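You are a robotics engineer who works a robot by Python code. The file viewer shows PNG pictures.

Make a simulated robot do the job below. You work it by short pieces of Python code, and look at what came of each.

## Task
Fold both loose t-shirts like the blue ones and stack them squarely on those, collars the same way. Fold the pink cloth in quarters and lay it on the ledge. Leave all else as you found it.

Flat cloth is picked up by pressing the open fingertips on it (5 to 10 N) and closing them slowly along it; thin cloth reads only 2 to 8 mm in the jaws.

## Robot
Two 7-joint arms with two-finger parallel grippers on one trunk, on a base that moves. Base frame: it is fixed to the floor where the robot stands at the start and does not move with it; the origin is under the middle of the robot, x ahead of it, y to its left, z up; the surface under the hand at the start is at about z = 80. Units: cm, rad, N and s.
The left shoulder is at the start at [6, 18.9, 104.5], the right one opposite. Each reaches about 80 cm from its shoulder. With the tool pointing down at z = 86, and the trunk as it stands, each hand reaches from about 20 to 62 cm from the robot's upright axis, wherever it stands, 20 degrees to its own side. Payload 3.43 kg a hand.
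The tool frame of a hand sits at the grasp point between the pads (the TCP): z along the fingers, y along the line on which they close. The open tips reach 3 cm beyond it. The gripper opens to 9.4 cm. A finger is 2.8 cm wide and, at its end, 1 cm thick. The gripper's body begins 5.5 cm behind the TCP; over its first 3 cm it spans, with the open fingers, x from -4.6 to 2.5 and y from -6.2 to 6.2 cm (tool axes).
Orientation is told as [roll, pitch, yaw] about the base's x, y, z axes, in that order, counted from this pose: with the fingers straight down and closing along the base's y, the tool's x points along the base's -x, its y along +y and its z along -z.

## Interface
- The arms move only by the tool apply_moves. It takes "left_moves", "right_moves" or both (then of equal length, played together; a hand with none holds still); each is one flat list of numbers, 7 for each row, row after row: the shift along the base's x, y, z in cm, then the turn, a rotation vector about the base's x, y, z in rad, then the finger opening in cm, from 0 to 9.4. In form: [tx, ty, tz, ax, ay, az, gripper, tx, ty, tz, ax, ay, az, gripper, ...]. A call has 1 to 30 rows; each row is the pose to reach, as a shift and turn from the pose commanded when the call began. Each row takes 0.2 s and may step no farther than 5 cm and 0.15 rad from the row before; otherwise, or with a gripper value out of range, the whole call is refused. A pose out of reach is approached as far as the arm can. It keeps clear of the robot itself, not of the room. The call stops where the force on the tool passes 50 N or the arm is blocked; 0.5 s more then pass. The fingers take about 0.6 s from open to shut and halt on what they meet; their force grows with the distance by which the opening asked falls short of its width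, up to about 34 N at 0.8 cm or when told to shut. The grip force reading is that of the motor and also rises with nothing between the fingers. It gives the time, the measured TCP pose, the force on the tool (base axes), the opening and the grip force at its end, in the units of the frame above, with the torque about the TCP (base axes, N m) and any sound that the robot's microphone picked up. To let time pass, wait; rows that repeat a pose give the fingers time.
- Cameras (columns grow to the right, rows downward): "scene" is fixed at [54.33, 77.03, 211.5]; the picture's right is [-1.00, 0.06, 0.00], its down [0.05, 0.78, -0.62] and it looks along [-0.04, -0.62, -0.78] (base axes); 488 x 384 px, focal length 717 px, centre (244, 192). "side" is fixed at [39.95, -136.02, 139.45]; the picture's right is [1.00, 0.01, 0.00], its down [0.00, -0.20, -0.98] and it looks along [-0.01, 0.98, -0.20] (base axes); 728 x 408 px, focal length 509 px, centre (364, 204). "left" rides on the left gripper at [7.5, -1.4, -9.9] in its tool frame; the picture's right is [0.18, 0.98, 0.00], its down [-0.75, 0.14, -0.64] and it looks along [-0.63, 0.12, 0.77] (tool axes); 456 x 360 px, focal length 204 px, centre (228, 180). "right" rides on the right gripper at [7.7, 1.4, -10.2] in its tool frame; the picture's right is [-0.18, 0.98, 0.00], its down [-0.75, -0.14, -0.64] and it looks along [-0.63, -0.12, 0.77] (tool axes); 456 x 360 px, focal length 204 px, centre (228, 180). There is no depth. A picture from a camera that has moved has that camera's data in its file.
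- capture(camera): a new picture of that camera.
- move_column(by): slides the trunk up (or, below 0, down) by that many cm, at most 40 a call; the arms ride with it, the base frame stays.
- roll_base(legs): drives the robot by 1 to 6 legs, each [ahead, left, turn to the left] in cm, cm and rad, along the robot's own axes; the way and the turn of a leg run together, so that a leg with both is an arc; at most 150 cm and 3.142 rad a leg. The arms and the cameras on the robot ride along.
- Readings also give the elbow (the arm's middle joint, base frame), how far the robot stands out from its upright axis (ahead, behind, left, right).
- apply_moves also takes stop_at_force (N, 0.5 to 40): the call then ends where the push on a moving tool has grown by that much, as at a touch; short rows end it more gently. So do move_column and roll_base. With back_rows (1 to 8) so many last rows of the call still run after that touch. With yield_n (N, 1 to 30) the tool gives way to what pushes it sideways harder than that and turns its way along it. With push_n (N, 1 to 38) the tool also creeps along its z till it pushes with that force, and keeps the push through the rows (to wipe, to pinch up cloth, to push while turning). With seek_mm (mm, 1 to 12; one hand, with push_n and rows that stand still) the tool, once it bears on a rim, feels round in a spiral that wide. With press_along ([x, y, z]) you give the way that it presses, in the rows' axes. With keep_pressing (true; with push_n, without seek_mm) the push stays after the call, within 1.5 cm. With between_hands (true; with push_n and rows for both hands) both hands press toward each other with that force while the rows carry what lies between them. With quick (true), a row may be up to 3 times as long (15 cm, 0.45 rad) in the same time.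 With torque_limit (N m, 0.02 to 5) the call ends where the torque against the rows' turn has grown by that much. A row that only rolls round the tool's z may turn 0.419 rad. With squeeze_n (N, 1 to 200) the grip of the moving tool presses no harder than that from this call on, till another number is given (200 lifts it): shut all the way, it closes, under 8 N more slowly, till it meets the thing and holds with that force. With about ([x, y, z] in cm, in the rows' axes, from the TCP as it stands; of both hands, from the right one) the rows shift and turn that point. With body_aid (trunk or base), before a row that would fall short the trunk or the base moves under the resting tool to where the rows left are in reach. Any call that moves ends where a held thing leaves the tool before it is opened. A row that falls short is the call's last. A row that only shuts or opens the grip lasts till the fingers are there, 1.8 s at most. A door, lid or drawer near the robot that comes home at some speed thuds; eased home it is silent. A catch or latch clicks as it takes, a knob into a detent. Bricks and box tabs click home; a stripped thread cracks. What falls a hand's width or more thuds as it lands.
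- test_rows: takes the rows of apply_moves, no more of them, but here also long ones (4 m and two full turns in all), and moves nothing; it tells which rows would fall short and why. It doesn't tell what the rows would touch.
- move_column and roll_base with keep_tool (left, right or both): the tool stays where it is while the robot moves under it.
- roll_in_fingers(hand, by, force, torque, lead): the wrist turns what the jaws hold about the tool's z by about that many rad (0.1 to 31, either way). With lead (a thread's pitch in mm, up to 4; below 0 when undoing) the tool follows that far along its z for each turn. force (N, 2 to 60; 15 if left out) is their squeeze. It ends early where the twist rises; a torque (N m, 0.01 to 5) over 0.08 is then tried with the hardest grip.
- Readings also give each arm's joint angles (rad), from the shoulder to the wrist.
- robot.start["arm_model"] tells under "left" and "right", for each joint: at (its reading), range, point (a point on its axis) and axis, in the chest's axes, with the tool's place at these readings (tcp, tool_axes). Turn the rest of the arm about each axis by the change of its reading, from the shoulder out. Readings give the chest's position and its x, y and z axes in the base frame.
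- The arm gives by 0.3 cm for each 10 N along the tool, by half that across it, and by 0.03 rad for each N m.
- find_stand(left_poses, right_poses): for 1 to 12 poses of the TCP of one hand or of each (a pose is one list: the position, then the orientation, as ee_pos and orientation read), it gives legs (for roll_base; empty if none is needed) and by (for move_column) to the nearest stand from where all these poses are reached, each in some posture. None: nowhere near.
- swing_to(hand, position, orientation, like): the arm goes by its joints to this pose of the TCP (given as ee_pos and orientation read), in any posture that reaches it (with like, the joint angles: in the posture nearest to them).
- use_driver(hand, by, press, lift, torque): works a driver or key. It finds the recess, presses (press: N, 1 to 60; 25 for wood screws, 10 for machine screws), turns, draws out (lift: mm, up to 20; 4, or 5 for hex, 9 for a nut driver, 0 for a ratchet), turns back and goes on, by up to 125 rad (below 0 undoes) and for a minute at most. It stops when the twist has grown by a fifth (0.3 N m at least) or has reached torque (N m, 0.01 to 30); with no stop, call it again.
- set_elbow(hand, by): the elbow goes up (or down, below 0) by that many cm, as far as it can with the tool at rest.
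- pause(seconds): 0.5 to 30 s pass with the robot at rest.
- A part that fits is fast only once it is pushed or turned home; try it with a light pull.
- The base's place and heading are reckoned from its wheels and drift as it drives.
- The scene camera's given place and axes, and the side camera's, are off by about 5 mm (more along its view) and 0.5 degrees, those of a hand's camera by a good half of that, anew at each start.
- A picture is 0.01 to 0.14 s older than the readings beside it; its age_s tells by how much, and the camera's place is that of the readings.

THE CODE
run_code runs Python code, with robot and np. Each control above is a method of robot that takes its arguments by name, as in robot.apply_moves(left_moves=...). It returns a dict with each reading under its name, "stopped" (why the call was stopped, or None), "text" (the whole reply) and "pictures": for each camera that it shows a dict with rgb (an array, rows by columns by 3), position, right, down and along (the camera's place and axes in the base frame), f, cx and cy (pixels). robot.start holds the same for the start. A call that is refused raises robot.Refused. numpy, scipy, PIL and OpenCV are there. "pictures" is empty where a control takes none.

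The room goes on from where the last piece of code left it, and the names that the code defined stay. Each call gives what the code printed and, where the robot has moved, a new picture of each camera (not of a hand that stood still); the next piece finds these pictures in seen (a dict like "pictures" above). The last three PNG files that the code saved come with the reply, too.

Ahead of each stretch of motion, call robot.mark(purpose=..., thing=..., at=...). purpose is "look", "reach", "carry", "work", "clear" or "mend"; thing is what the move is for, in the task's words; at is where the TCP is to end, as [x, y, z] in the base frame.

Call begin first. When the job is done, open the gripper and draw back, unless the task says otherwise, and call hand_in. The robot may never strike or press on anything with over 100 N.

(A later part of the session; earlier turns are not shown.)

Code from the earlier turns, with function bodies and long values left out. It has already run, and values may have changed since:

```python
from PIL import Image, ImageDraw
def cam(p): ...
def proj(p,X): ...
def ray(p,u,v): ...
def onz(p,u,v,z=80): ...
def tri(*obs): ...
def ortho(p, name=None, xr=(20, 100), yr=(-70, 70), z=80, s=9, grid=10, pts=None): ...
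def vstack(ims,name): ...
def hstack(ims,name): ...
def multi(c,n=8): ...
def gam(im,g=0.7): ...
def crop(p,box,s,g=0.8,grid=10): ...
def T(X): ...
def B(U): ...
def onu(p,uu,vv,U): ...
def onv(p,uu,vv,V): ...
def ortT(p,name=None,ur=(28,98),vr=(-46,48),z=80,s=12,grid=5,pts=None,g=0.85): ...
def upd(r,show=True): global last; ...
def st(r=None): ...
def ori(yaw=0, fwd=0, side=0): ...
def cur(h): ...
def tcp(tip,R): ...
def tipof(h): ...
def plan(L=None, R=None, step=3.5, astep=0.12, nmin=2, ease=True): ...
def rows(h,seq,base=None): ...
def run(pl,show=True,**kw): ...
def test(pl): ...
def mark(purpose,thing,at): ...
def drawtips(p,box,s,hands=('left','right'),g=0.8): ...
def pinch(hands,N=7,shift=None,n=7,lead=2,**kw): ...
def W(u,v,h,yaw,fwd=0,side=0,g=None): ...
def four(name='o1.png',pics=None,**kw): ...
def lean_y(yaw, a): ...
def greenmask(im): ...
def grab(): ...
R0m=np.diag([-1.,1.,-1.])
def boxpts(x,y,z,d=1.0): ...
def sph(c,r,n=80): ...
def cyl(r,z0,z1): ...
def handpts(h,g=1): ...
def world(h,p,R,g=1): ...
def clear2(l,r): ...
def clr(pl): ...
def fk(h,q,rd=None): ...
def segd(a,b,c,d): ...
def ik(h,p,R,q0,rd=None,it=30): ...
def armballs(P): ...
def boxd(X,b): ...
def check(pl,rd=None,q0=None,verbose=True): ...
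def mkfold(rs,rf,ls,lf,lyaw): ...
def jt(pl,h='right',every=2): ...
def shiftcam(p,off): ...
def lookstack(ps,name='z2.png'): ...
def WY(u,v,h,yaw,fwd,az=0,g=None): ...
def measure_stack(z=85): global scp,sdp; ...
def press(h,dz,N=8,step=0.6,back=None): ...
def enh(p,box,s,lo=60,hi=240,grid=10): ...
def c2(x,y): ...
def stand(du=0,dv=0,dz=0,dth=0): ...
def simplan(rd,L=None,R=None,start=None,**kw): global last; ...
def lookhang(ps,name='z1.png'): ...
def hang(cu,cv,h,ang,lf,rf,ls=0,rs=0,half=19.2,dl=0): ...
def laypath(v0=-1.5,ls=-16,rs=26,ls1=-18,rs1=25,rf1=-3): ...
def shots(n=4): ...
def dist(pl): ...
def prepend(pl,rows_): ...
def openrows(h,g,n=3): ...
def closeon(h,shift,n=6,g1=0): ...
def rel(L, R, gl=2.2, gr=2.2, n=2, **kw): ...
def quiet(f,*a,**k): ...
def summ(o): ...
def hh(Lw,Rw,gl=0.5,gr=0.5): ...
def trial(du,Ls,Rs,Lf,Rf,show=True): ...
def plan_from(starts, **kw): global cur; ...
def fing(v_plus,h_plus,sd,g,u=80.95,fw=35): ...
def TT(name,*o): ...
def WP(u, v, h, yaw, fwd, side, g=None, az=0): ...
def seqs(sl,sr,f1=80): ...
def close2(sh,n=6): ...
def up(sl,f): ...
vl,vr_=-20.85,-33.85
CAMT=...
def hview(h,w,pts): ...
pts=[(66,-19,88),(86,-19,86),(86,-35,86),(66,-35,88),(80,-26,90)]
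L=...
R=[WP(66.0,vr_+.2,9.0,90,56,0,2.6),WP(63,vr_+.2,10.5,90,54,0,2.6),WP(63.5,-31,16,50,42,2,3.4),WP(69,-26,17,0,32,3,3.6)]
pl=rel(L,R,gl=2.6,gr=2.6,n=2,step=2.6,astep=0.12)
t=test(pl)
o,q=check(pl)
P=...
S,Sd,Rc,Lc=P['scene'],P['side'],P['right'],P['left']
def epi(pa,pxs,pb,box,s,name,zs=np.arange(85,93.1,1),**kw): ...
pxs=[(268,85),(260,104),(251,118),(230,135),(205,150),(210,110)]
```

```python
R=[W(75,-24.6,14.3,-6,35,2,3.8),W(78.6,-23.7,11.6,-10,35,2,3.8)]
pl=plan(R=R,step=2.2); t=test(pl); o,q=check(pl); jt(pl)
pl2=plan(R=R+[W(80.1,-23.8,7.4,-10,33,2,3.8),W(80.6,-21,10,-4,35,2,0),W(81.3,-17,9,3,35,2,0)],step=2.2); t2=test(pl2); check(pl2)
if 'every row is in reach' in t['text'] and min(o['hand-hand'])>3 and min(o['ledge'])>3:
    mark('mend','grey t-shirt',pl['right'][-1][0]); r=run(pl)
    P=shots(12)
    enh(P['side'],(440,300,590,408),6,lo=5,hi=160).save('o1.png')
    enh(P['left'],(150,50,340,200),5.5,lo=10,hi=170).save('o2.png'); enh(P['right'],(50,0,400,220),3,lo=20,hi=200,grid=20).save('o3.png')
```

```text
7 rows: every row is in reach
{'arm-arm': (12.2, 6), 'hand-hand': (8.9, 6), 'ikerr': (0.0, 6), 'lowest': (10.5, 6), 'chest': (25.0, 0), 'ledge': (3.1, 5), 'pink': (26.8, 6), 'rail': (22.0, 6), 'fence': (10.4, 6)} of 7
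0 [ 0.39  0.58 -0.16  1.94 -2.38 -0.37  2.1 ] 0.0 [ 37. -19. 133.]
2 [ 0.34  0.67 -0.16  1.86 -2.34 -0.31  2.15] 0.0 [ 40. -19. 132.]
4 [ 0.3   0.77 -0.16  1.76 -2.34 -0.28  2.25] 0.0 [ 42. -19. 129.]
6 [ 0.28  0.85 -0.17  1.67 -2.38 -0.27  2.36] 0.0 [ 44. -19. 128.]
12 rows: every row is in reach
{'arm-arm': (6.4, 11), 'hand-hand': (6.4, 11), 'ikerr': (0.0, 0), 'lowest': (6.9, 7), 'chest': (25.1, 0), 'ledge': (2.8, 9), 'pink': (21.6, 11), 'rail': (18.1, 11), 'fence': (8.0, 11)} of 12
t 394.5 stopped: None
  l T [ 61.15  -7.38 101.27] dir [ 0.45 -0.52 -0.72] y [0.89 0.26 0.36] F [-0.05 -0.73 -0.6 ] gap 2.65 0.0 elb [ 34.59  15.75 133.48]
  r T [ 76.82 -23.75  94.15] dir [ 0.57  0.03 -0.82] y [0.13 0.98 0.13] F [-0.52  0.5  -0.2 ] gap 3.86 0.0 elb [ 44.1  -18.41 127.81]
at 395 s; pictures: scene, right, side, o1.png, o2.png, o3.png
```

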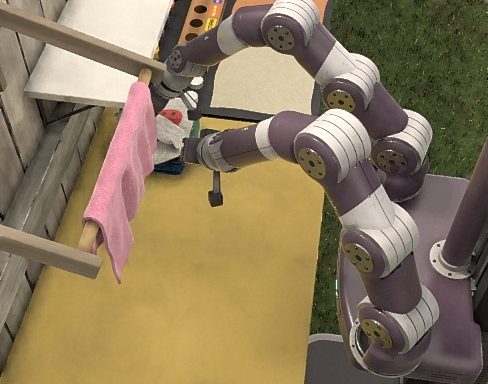

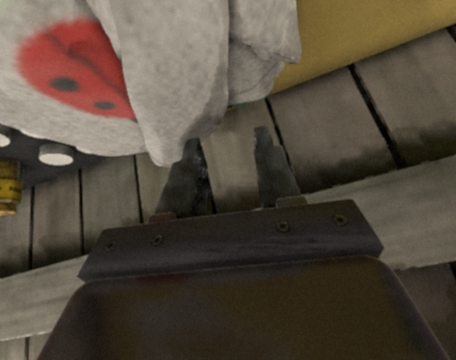

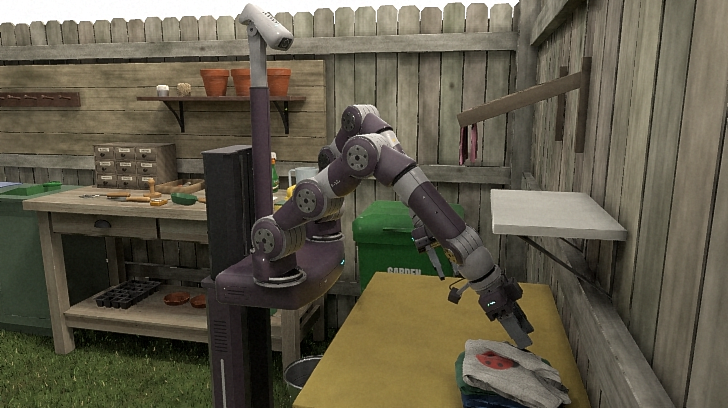

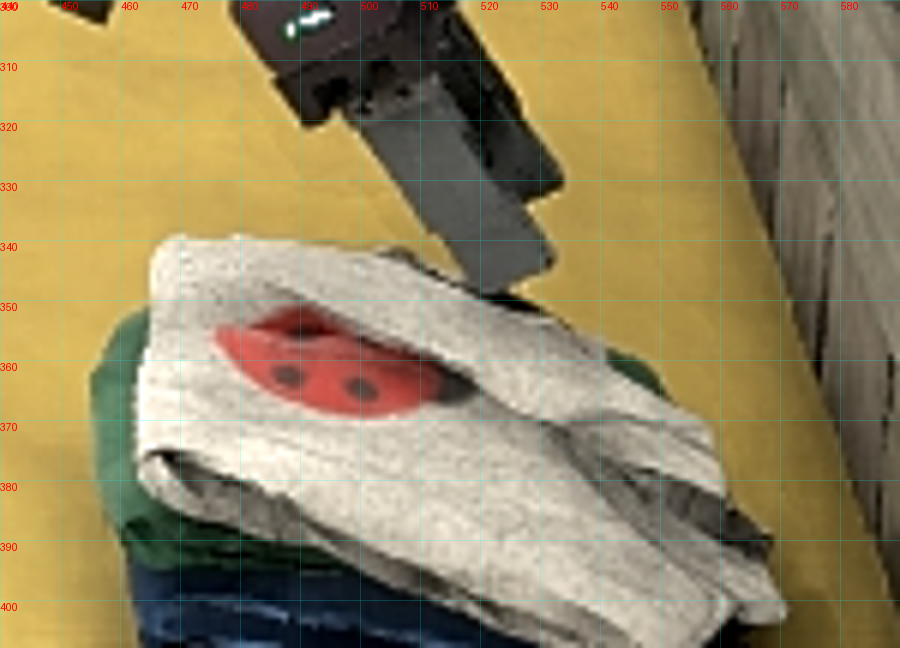

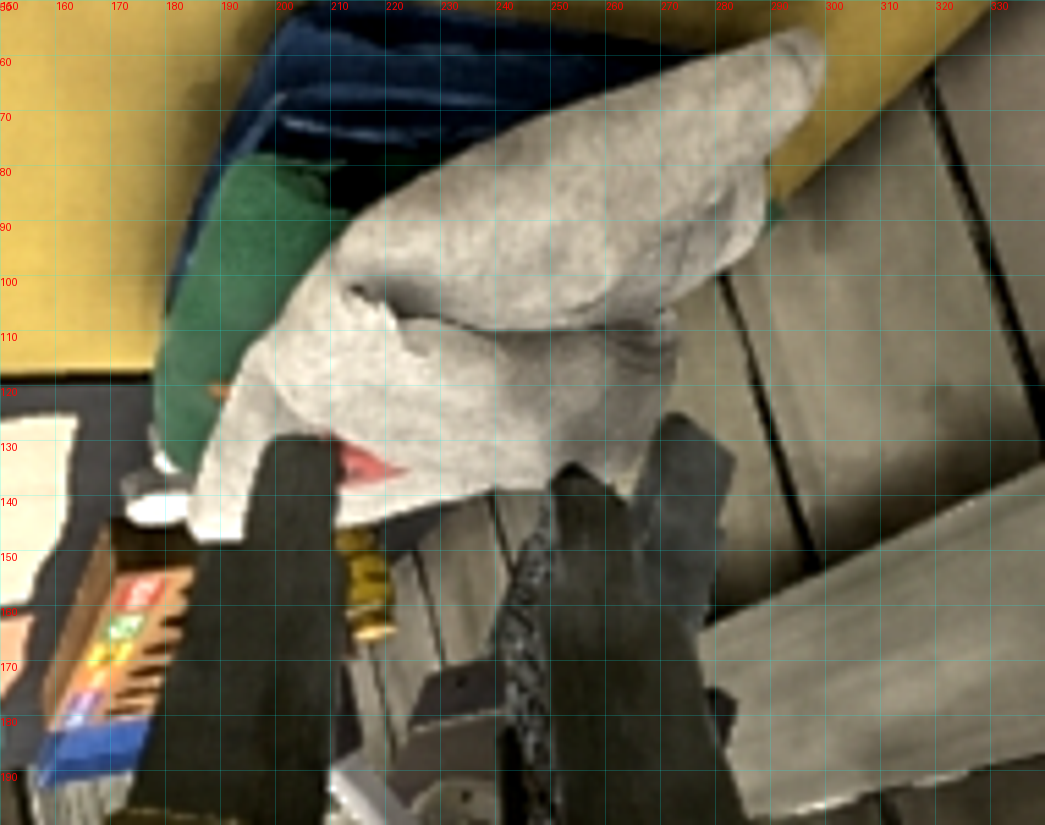

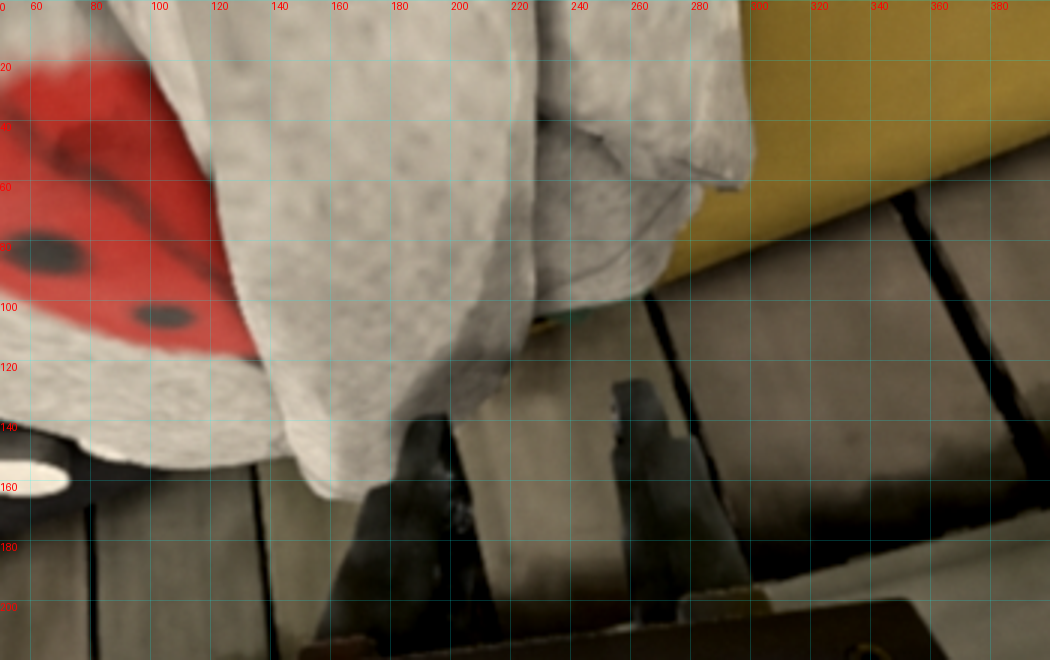

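```python
Rc2=P['right']; Lc2=P['left']
TT('shoulder',(Rc2,223,116),(Lc2,272,110))
TT('shoulder',(Rc2,223,116),(Rc,247,121))
TT('edge',(Rc2,228,40),(Rc,268,88))
TT('edge',(Rc2,228,102),(Rc,252,117))
TT('sleeve corner',(Rc2,265,97),(Rc,272,115),(Lc2,285,96))
TT('hem corner',(Rc2,299,60),(Rc,294,98),(Lc2,299,58))
for px in [(228,20),(228,60),(228,100),(222,118)]:
    print(px,[T(onz(Rc2,*px,z)).round(1).tolist() for z in (87,88,89)])
```

```text
shoulder [ 82.1 -24.   87.1] [0.36, 0.36]
shoulder [ 78.9 -23.5  88.8] [0.13, 0.13]
edge [ 72.3 -21.4  89.8] [0.0, 0.0]
edge [ 78.4 -22.8  88.4] [0.1, 0.1]
sleeve corner [ 81.6 -19.7  87. ] [0.18, 0.33, 0.48]
hem corner [ 82.7 -15.5  83.5] [0.08, 0.09, 0.06]
(228, 20) [[73.5, -21.0, 87.0], [72.8, -21.1, 88.0], [72.0, -21.1, 89.0]]
(228, 60) [[76.0, -21.8, 87.0], [75.0, -21.7, 88.0], [74.0, -21.7, 89.0]]
(228, 100) [[79.8, -22.9, 87.0], [78.5, -22.8, 88.0], [77.2, -22.6, 89.0]]
(222, 118) [[81.9, -24.2, 87.0], [80.4, -23.9, 88.0], [79.0, -23.7, 89.0]]
at 395 s; pictures: none, as the robot has not moved
```

```python
R=[W(79.2,-24.0,9.6,-13,34,1,3.8),W(79.5,-24.2,7.2,-14,33,2,3.8)]
pl=plan(R=R,step=0.9); t=test(pl); o,q=check(pl)
if 'every row is in reach' in t['text'] and min(o['ledge'])>3:
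    mark('mend','grey t-shirt',pl['right'][-1][0]); r=run(pl,stop_at_force=3); print(tipof('right'))
    P=shots(12)
    enh(P['side'],(440,300,590,408),6,lo=5,hi=160).save('o1.png')
    enh(P['left'],(150,50,340,200),5.5,lo=10,hi=170).save('o2.png'); enh(P['right'],(50,0,400,220),3,lo=20,hi=200,grid=20).save('o3.png')
```

```text
7 rows: every row is in reach
{'arm-arm': (11.8, 6), 'hand-hand': (8.9, 0), 'ikerr': (0.0, 1), 'lowest': (6.1, 6), 'chest': (32.4, 0), 'ledge': (3.2, 0), 'pink': (26.4, 3), 'rail': (21.8, 2), 'fence': (9.3, 6)} of 7
t 397.1 stopped: None
  l T [ 61.16  -7.39 101.26] dir [ 0.45 -0.52 -0.72] y [0.89 0.26 0.36] F [-0.05 -0.73 -0.5 ] gap 2.65 0.0 elb [ 34.59  15.75 133.48]
  r T [ 77.93 -24.27  89.92] dir [ 0.54  0.03 -0.84] y [0.19 0.97 0.16] F [0.01 0.92 1.7 ] gap 3.86 0.0 elb [ 46.31 -19.05 124.59]
[ 79.56 -24.18  87.4 ]
at 397 s; pictures: scene, right, side, o1.png, o2.png, o3.png
```

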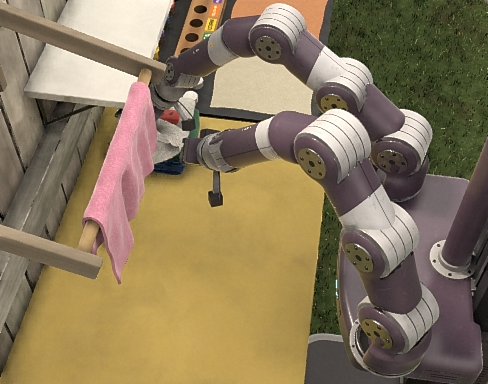

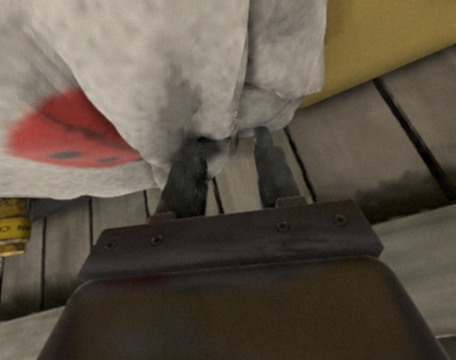

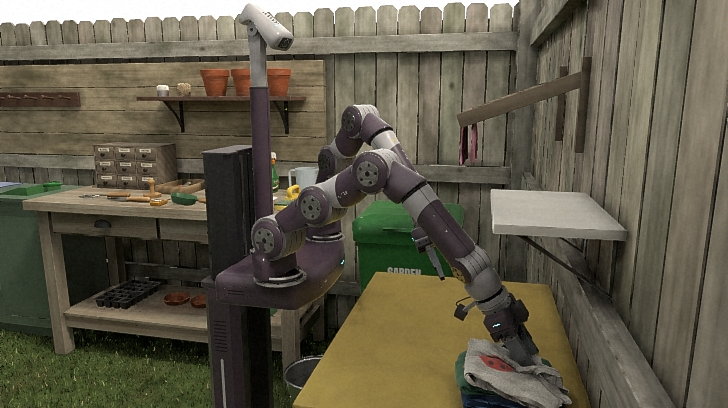

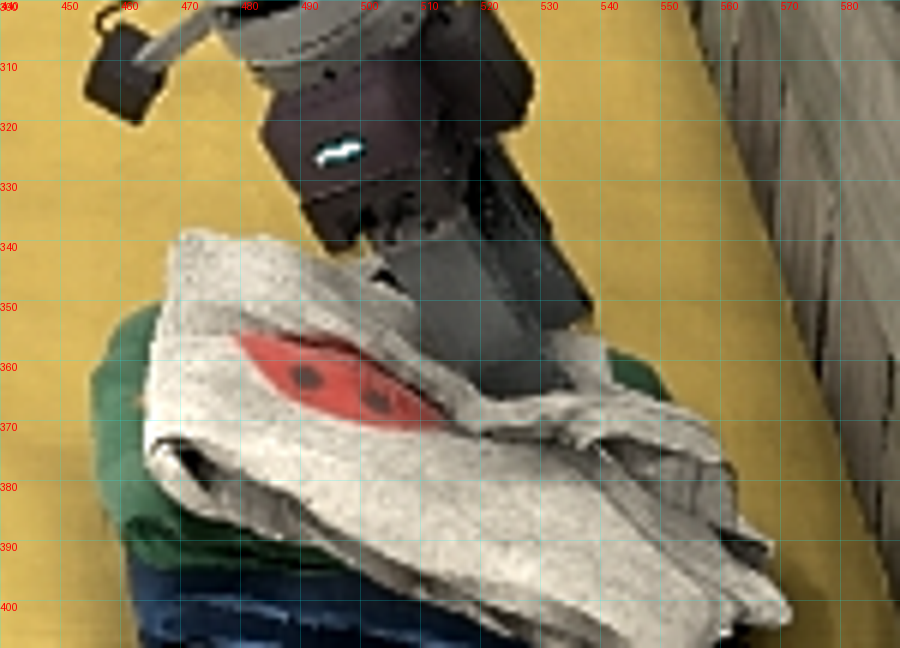

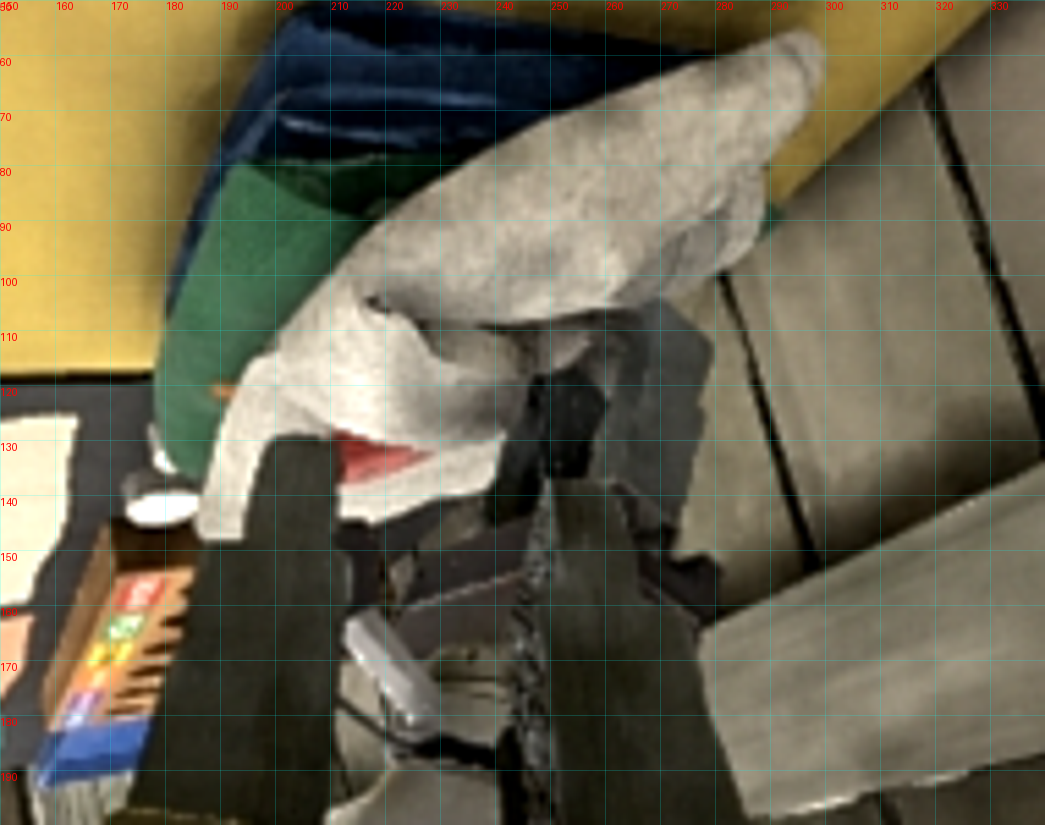

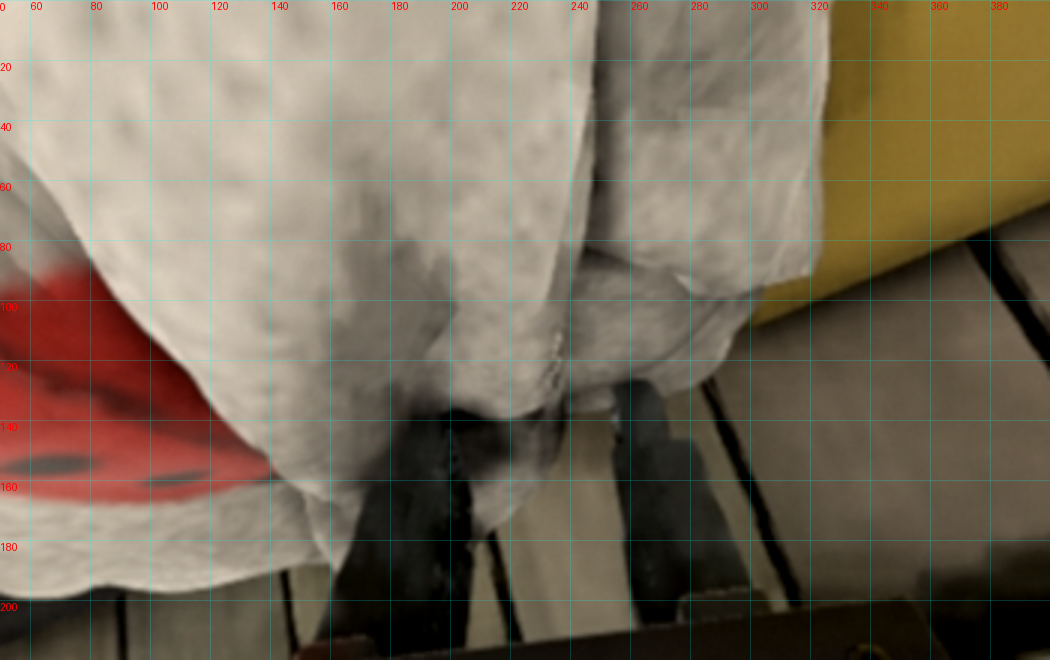

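```python
mark('mend','grey t-shirt',cur('right')[0]+[0.25,1.2,0])
r=closeon('right',[0.2,1.2,-0.15],n=7)
P=shots(8)
enh(P['side'],(440,300,590,408),6,lo=5,hi=160).save('o1.png')
enh(P['left'],(150,50,340,200),5.5,lo=10,hi=170).save('o2.png'); enh(P['right'],(50,0,400,220),3,lo=20,hi=200,grid=20).save('o3.png')
```

```text
t 399.3 stopped: None
  l T [ 61.17  -7.41 101.25] dir [ 0.45 -0.52 -0.73] y [0.89 0.26 0.36] F [-0.05 -0.73 -0.6 ] gap 2.65 0.0 elb [ 34.59  15.75 133.48]
  r T [ 78.13 -23.15  89.76] dir [ 0.54  0.03 -0.84] y [0.19 0.97 0.16] F [-0.1  -0.02  0.4 ] gap 0.31 33.6 elb [ 46.47 -18.42 124.59]
at 403 s; pictures: scene, right, side, o1.png, o2.png, o3.png
```

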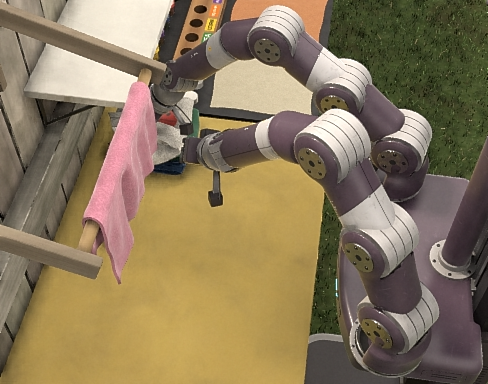

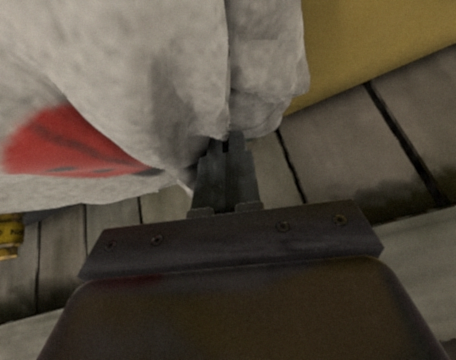

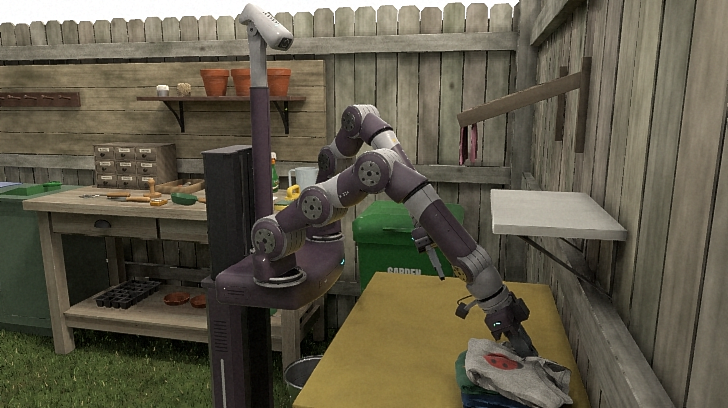

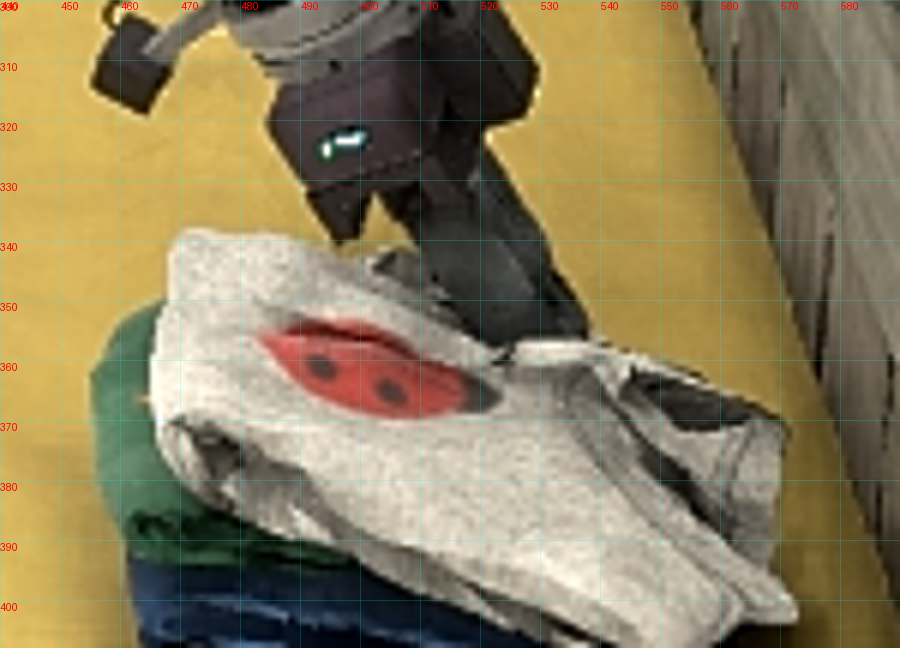

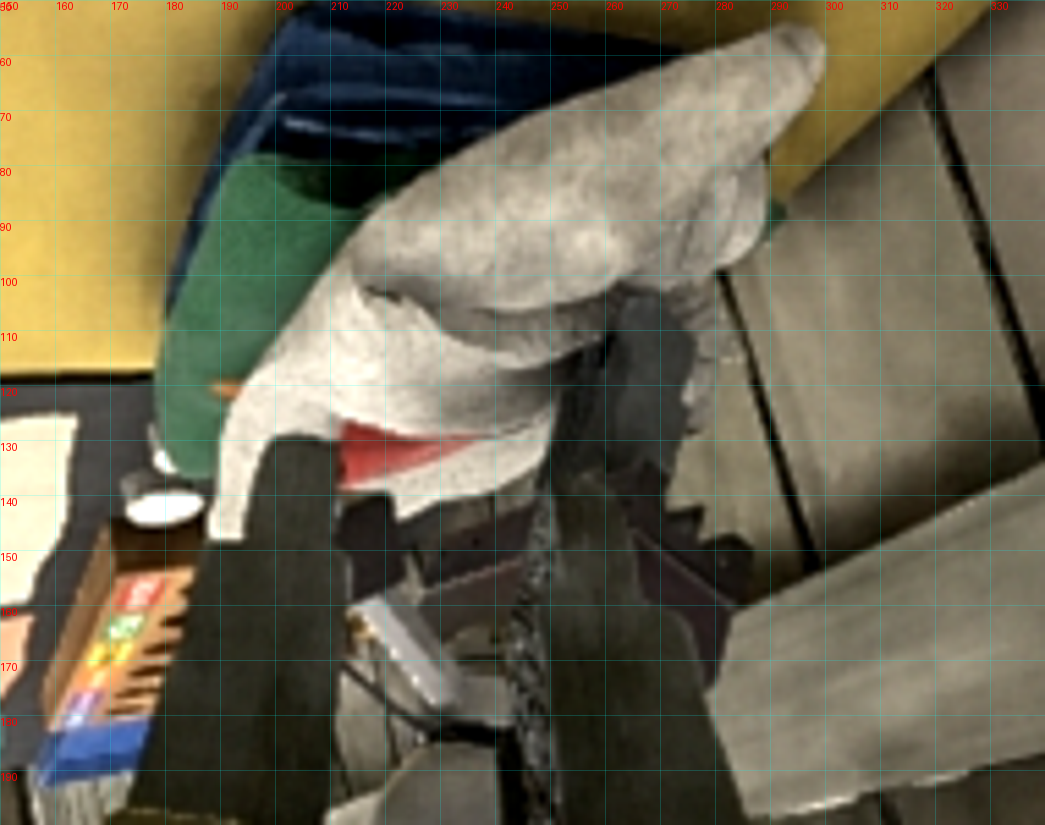

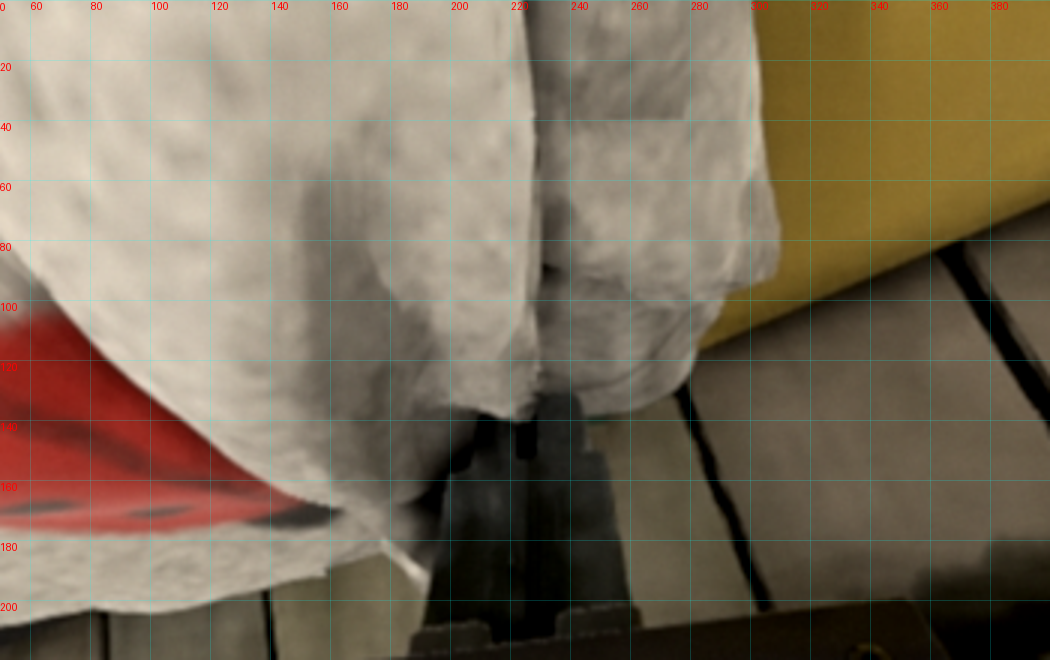

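```python
R=[W(79.5,-22.3,8.9,-11,35,2,0),W(79.5,-20.3,9.8,-5,36,3,0),W(79.5,-18.3,9.5,1,36,4,0)]
pl=plan(R=R,step=0.9); t=test(pl); o,q=check(pl)
if 'every row is in reach' in t['text'] and min(o['ledge'])>3 and min(o['hand-hand'])>3:
    mark('mend','grey t-shirt',pl['right'][-1][0]); r=run(pl); print(tipof('right'))
    P=shots(12)
    hstack([enh(P['side'],(440,300,590,408),6,lo=5,hi=160),enh(P['scene'],(85,80,200,180),6,lo=10,hi=220)],'o1.png')
    enh(P['left'],(150,30,340,180),5.5,lo=10,hi=170).save('o2.png'); enh(P['right'],(0,0,400,240),2.6,lo=20,hi=200,grid=20).save('o3.png')
```

```text
8 rows: every row is in reach
{'arm-arm': (7.4, 7), 'hand-hand': (6.5, 7), 'ikerr': (0.0, 5), 'lowest': (6.7, 0), 'chest': (32.7, 7), 'ledge': (4.1, 4), 'pink': (23.5, 7), 'rail': (19.4, 7), 'fence': (9.4, 0)} of 8
t 409.6 stopped: None
  l T [ 61.16  -7.39 101.25] dir [ 0.45 -0.52 -0.73] y [0.89 0.26 0.36] F [-0.05 -0.73 -0.6 ] gap 2.65 0.0 elb [ 34.59  15.75 133.48]
  r T [ 77.72 -18.45  92.02] dir [ 0.59  0.07 -0.8 ] y [-0.03  1.    0.06] F [0.35 0.28 0.2 ] gap 0.27 33.3 elb [ 45.37 -16.18 126.82]
[ 79.49 -18.26  89.61]
at 410 s; pictures: scene, right, side, o1.png, o2.png, o3.png
```

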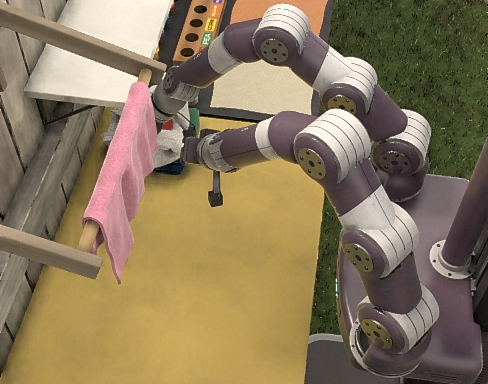

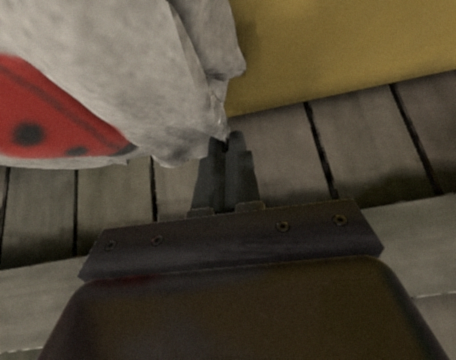

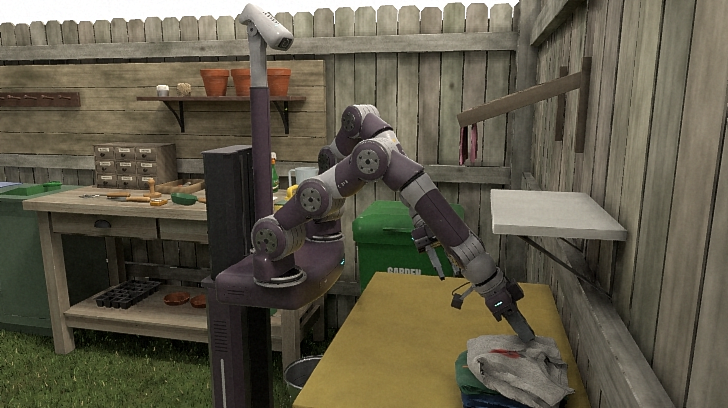

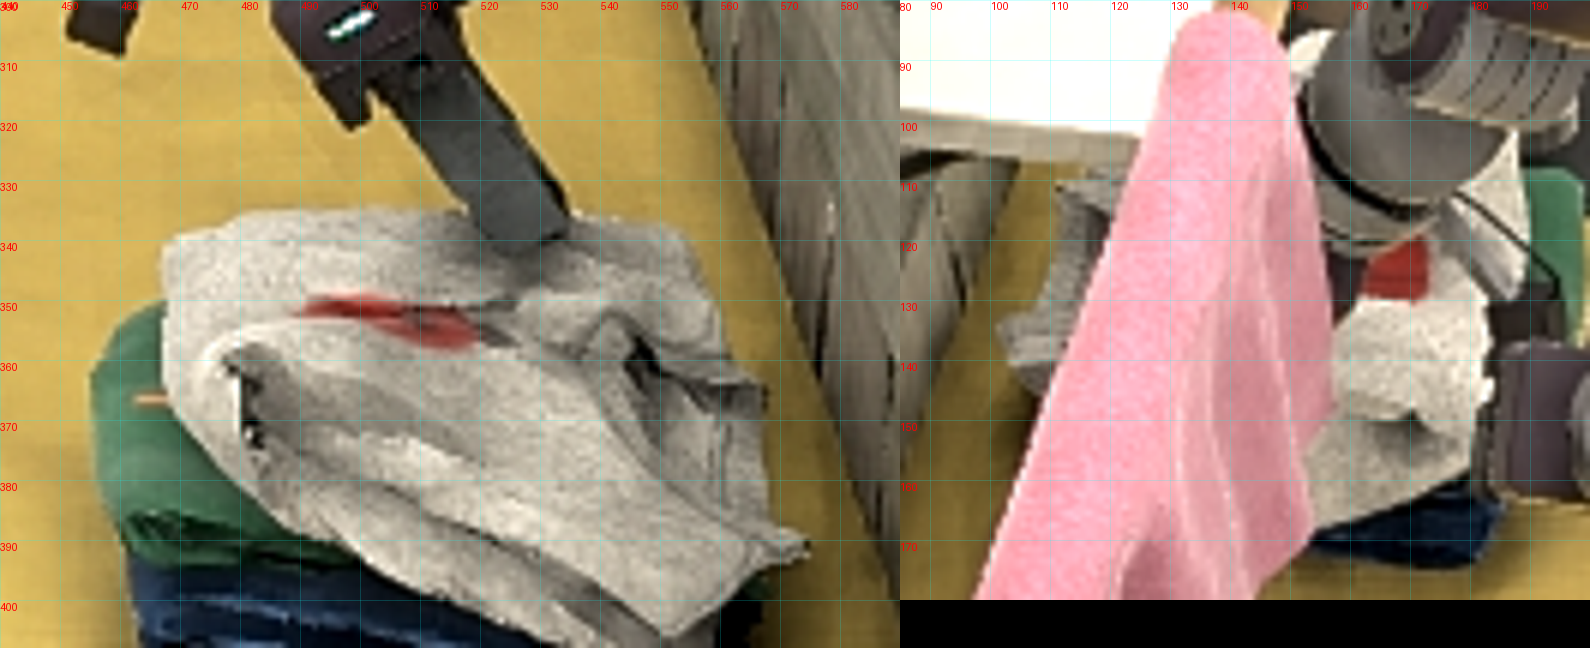

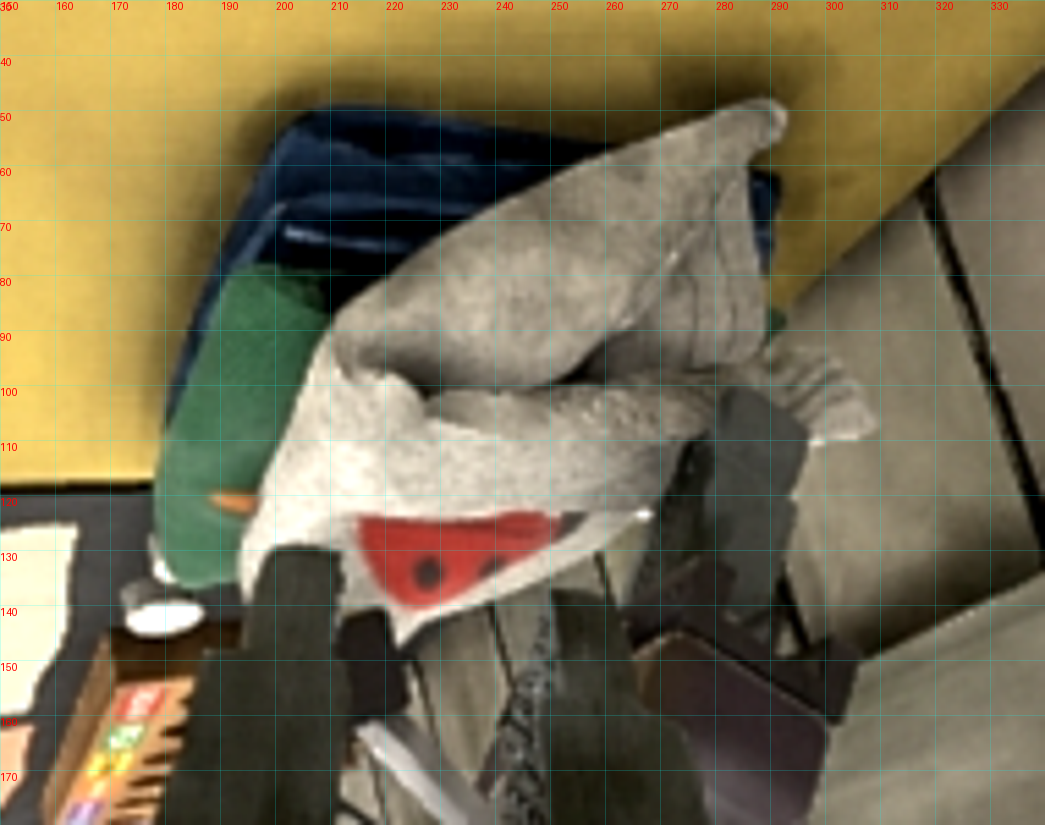

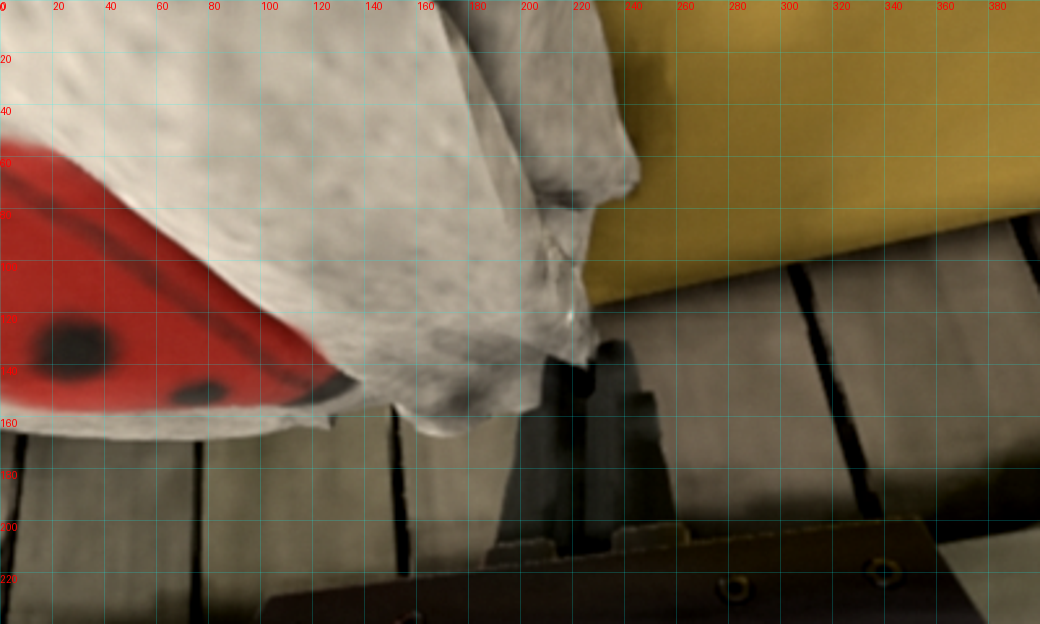

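```python
S,Sd,Rc,Lc=P['scene'],P['side'],P['right'],P['left']
TT('+v shoulder tip',(Lc,308,108),(S,101,135),(Sd,553,338))
TT('+v shoulder tip',(Lc,308,108),(S,101,135))
TT('wing tip',(Lc,290,50),(Rc,243,72))
TT('hem inner',(Lc,288,92),(S,110,145))
TT('-v fold top',(Sd,478,359),(S,187,102))
TT('-v fold top',(Sd,478,359),(Lc,222,145))
TT('+v fold',(Lc,210,90),(S,178,157))
TT('spot',(Lc,228,134),(Rc,28,136))
for px in [(573,391),(553,405),(567,366),(535,408),(500,393),(487,388)]:
    print(px,[T(onz(Sd,*px,z)).round(1).tolist() for z in (85,86,87,88)])
four(pics=P,ur=(60,92),vr=(-42,-10),z=88,s=16)
enh(Sd,(450,325,580,408),8,lo=5,hi=170,grid=10).save('o2.png')
enh(Lc,(190,40,320,150),8,lo=30,hi=150).save('o3.png')
```

```text
+v shoulder tip [ 85.1 -18.9  90.6] [0.42, 0.77, 0.6]
+v shoulder tip [ 86.1 -19.7  89.9] [0.35, 0.35]
wing tip [ 81.6 -15.8  81.8] [0.12, 0.12]
hem inner [ 85.  -21.5  85.3] [0.02, 0.02]
-v fold top [ 68.8 -32.7  91.1] [0.53, 0.53]
-v fold top [ 71.  -29.3  90.6] [1.99, 1.99]
+v fold [ 67.5 -18.2  87.7] [0.16, 0.16]
spot [ 73.2 -26.9  90.2] [0.28, 0.28]
(573, 391) [[87.2, -29.5, 85.0], [86.8, -31.3, 86.0], [86.4, -33.0, 87.0], [86.1, -34.7, 88.0]]
(553, 405) [[82.8, -35.1, 85.0], [82.6, -36.7, 86.0], [82.3, -38.4, 87.0], [82.0, -40.0, 88.0]]
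(567, 366) [[87.5, -20.0, 85.0], [87.2, -21.9, 86.0], [86.8, -23.8, 87.0], [86.4, -25.7, 88.0]]
(535, 408) [[79.6, -36.8, 85.0], [79.4, -38.4, 86.0], [79.1, -40.0, 87.0], [78.9, -41.6, 88.0]]
(500, 393) [[73.6, -33.3, 85.0], [73.5, -34.9, 86.0], [73.4, -36.6, 87.0], [73.3, -38.2, 88.0]]
(487, 388) [[71.2, -32.1, 85.0], [71.2, -33.7, 86.0], [71.1, -35.4, 87.0], [71.0, -37.1, 88.0]]
at 410 s; pictures: o1.png, o2.png, o3.png
```

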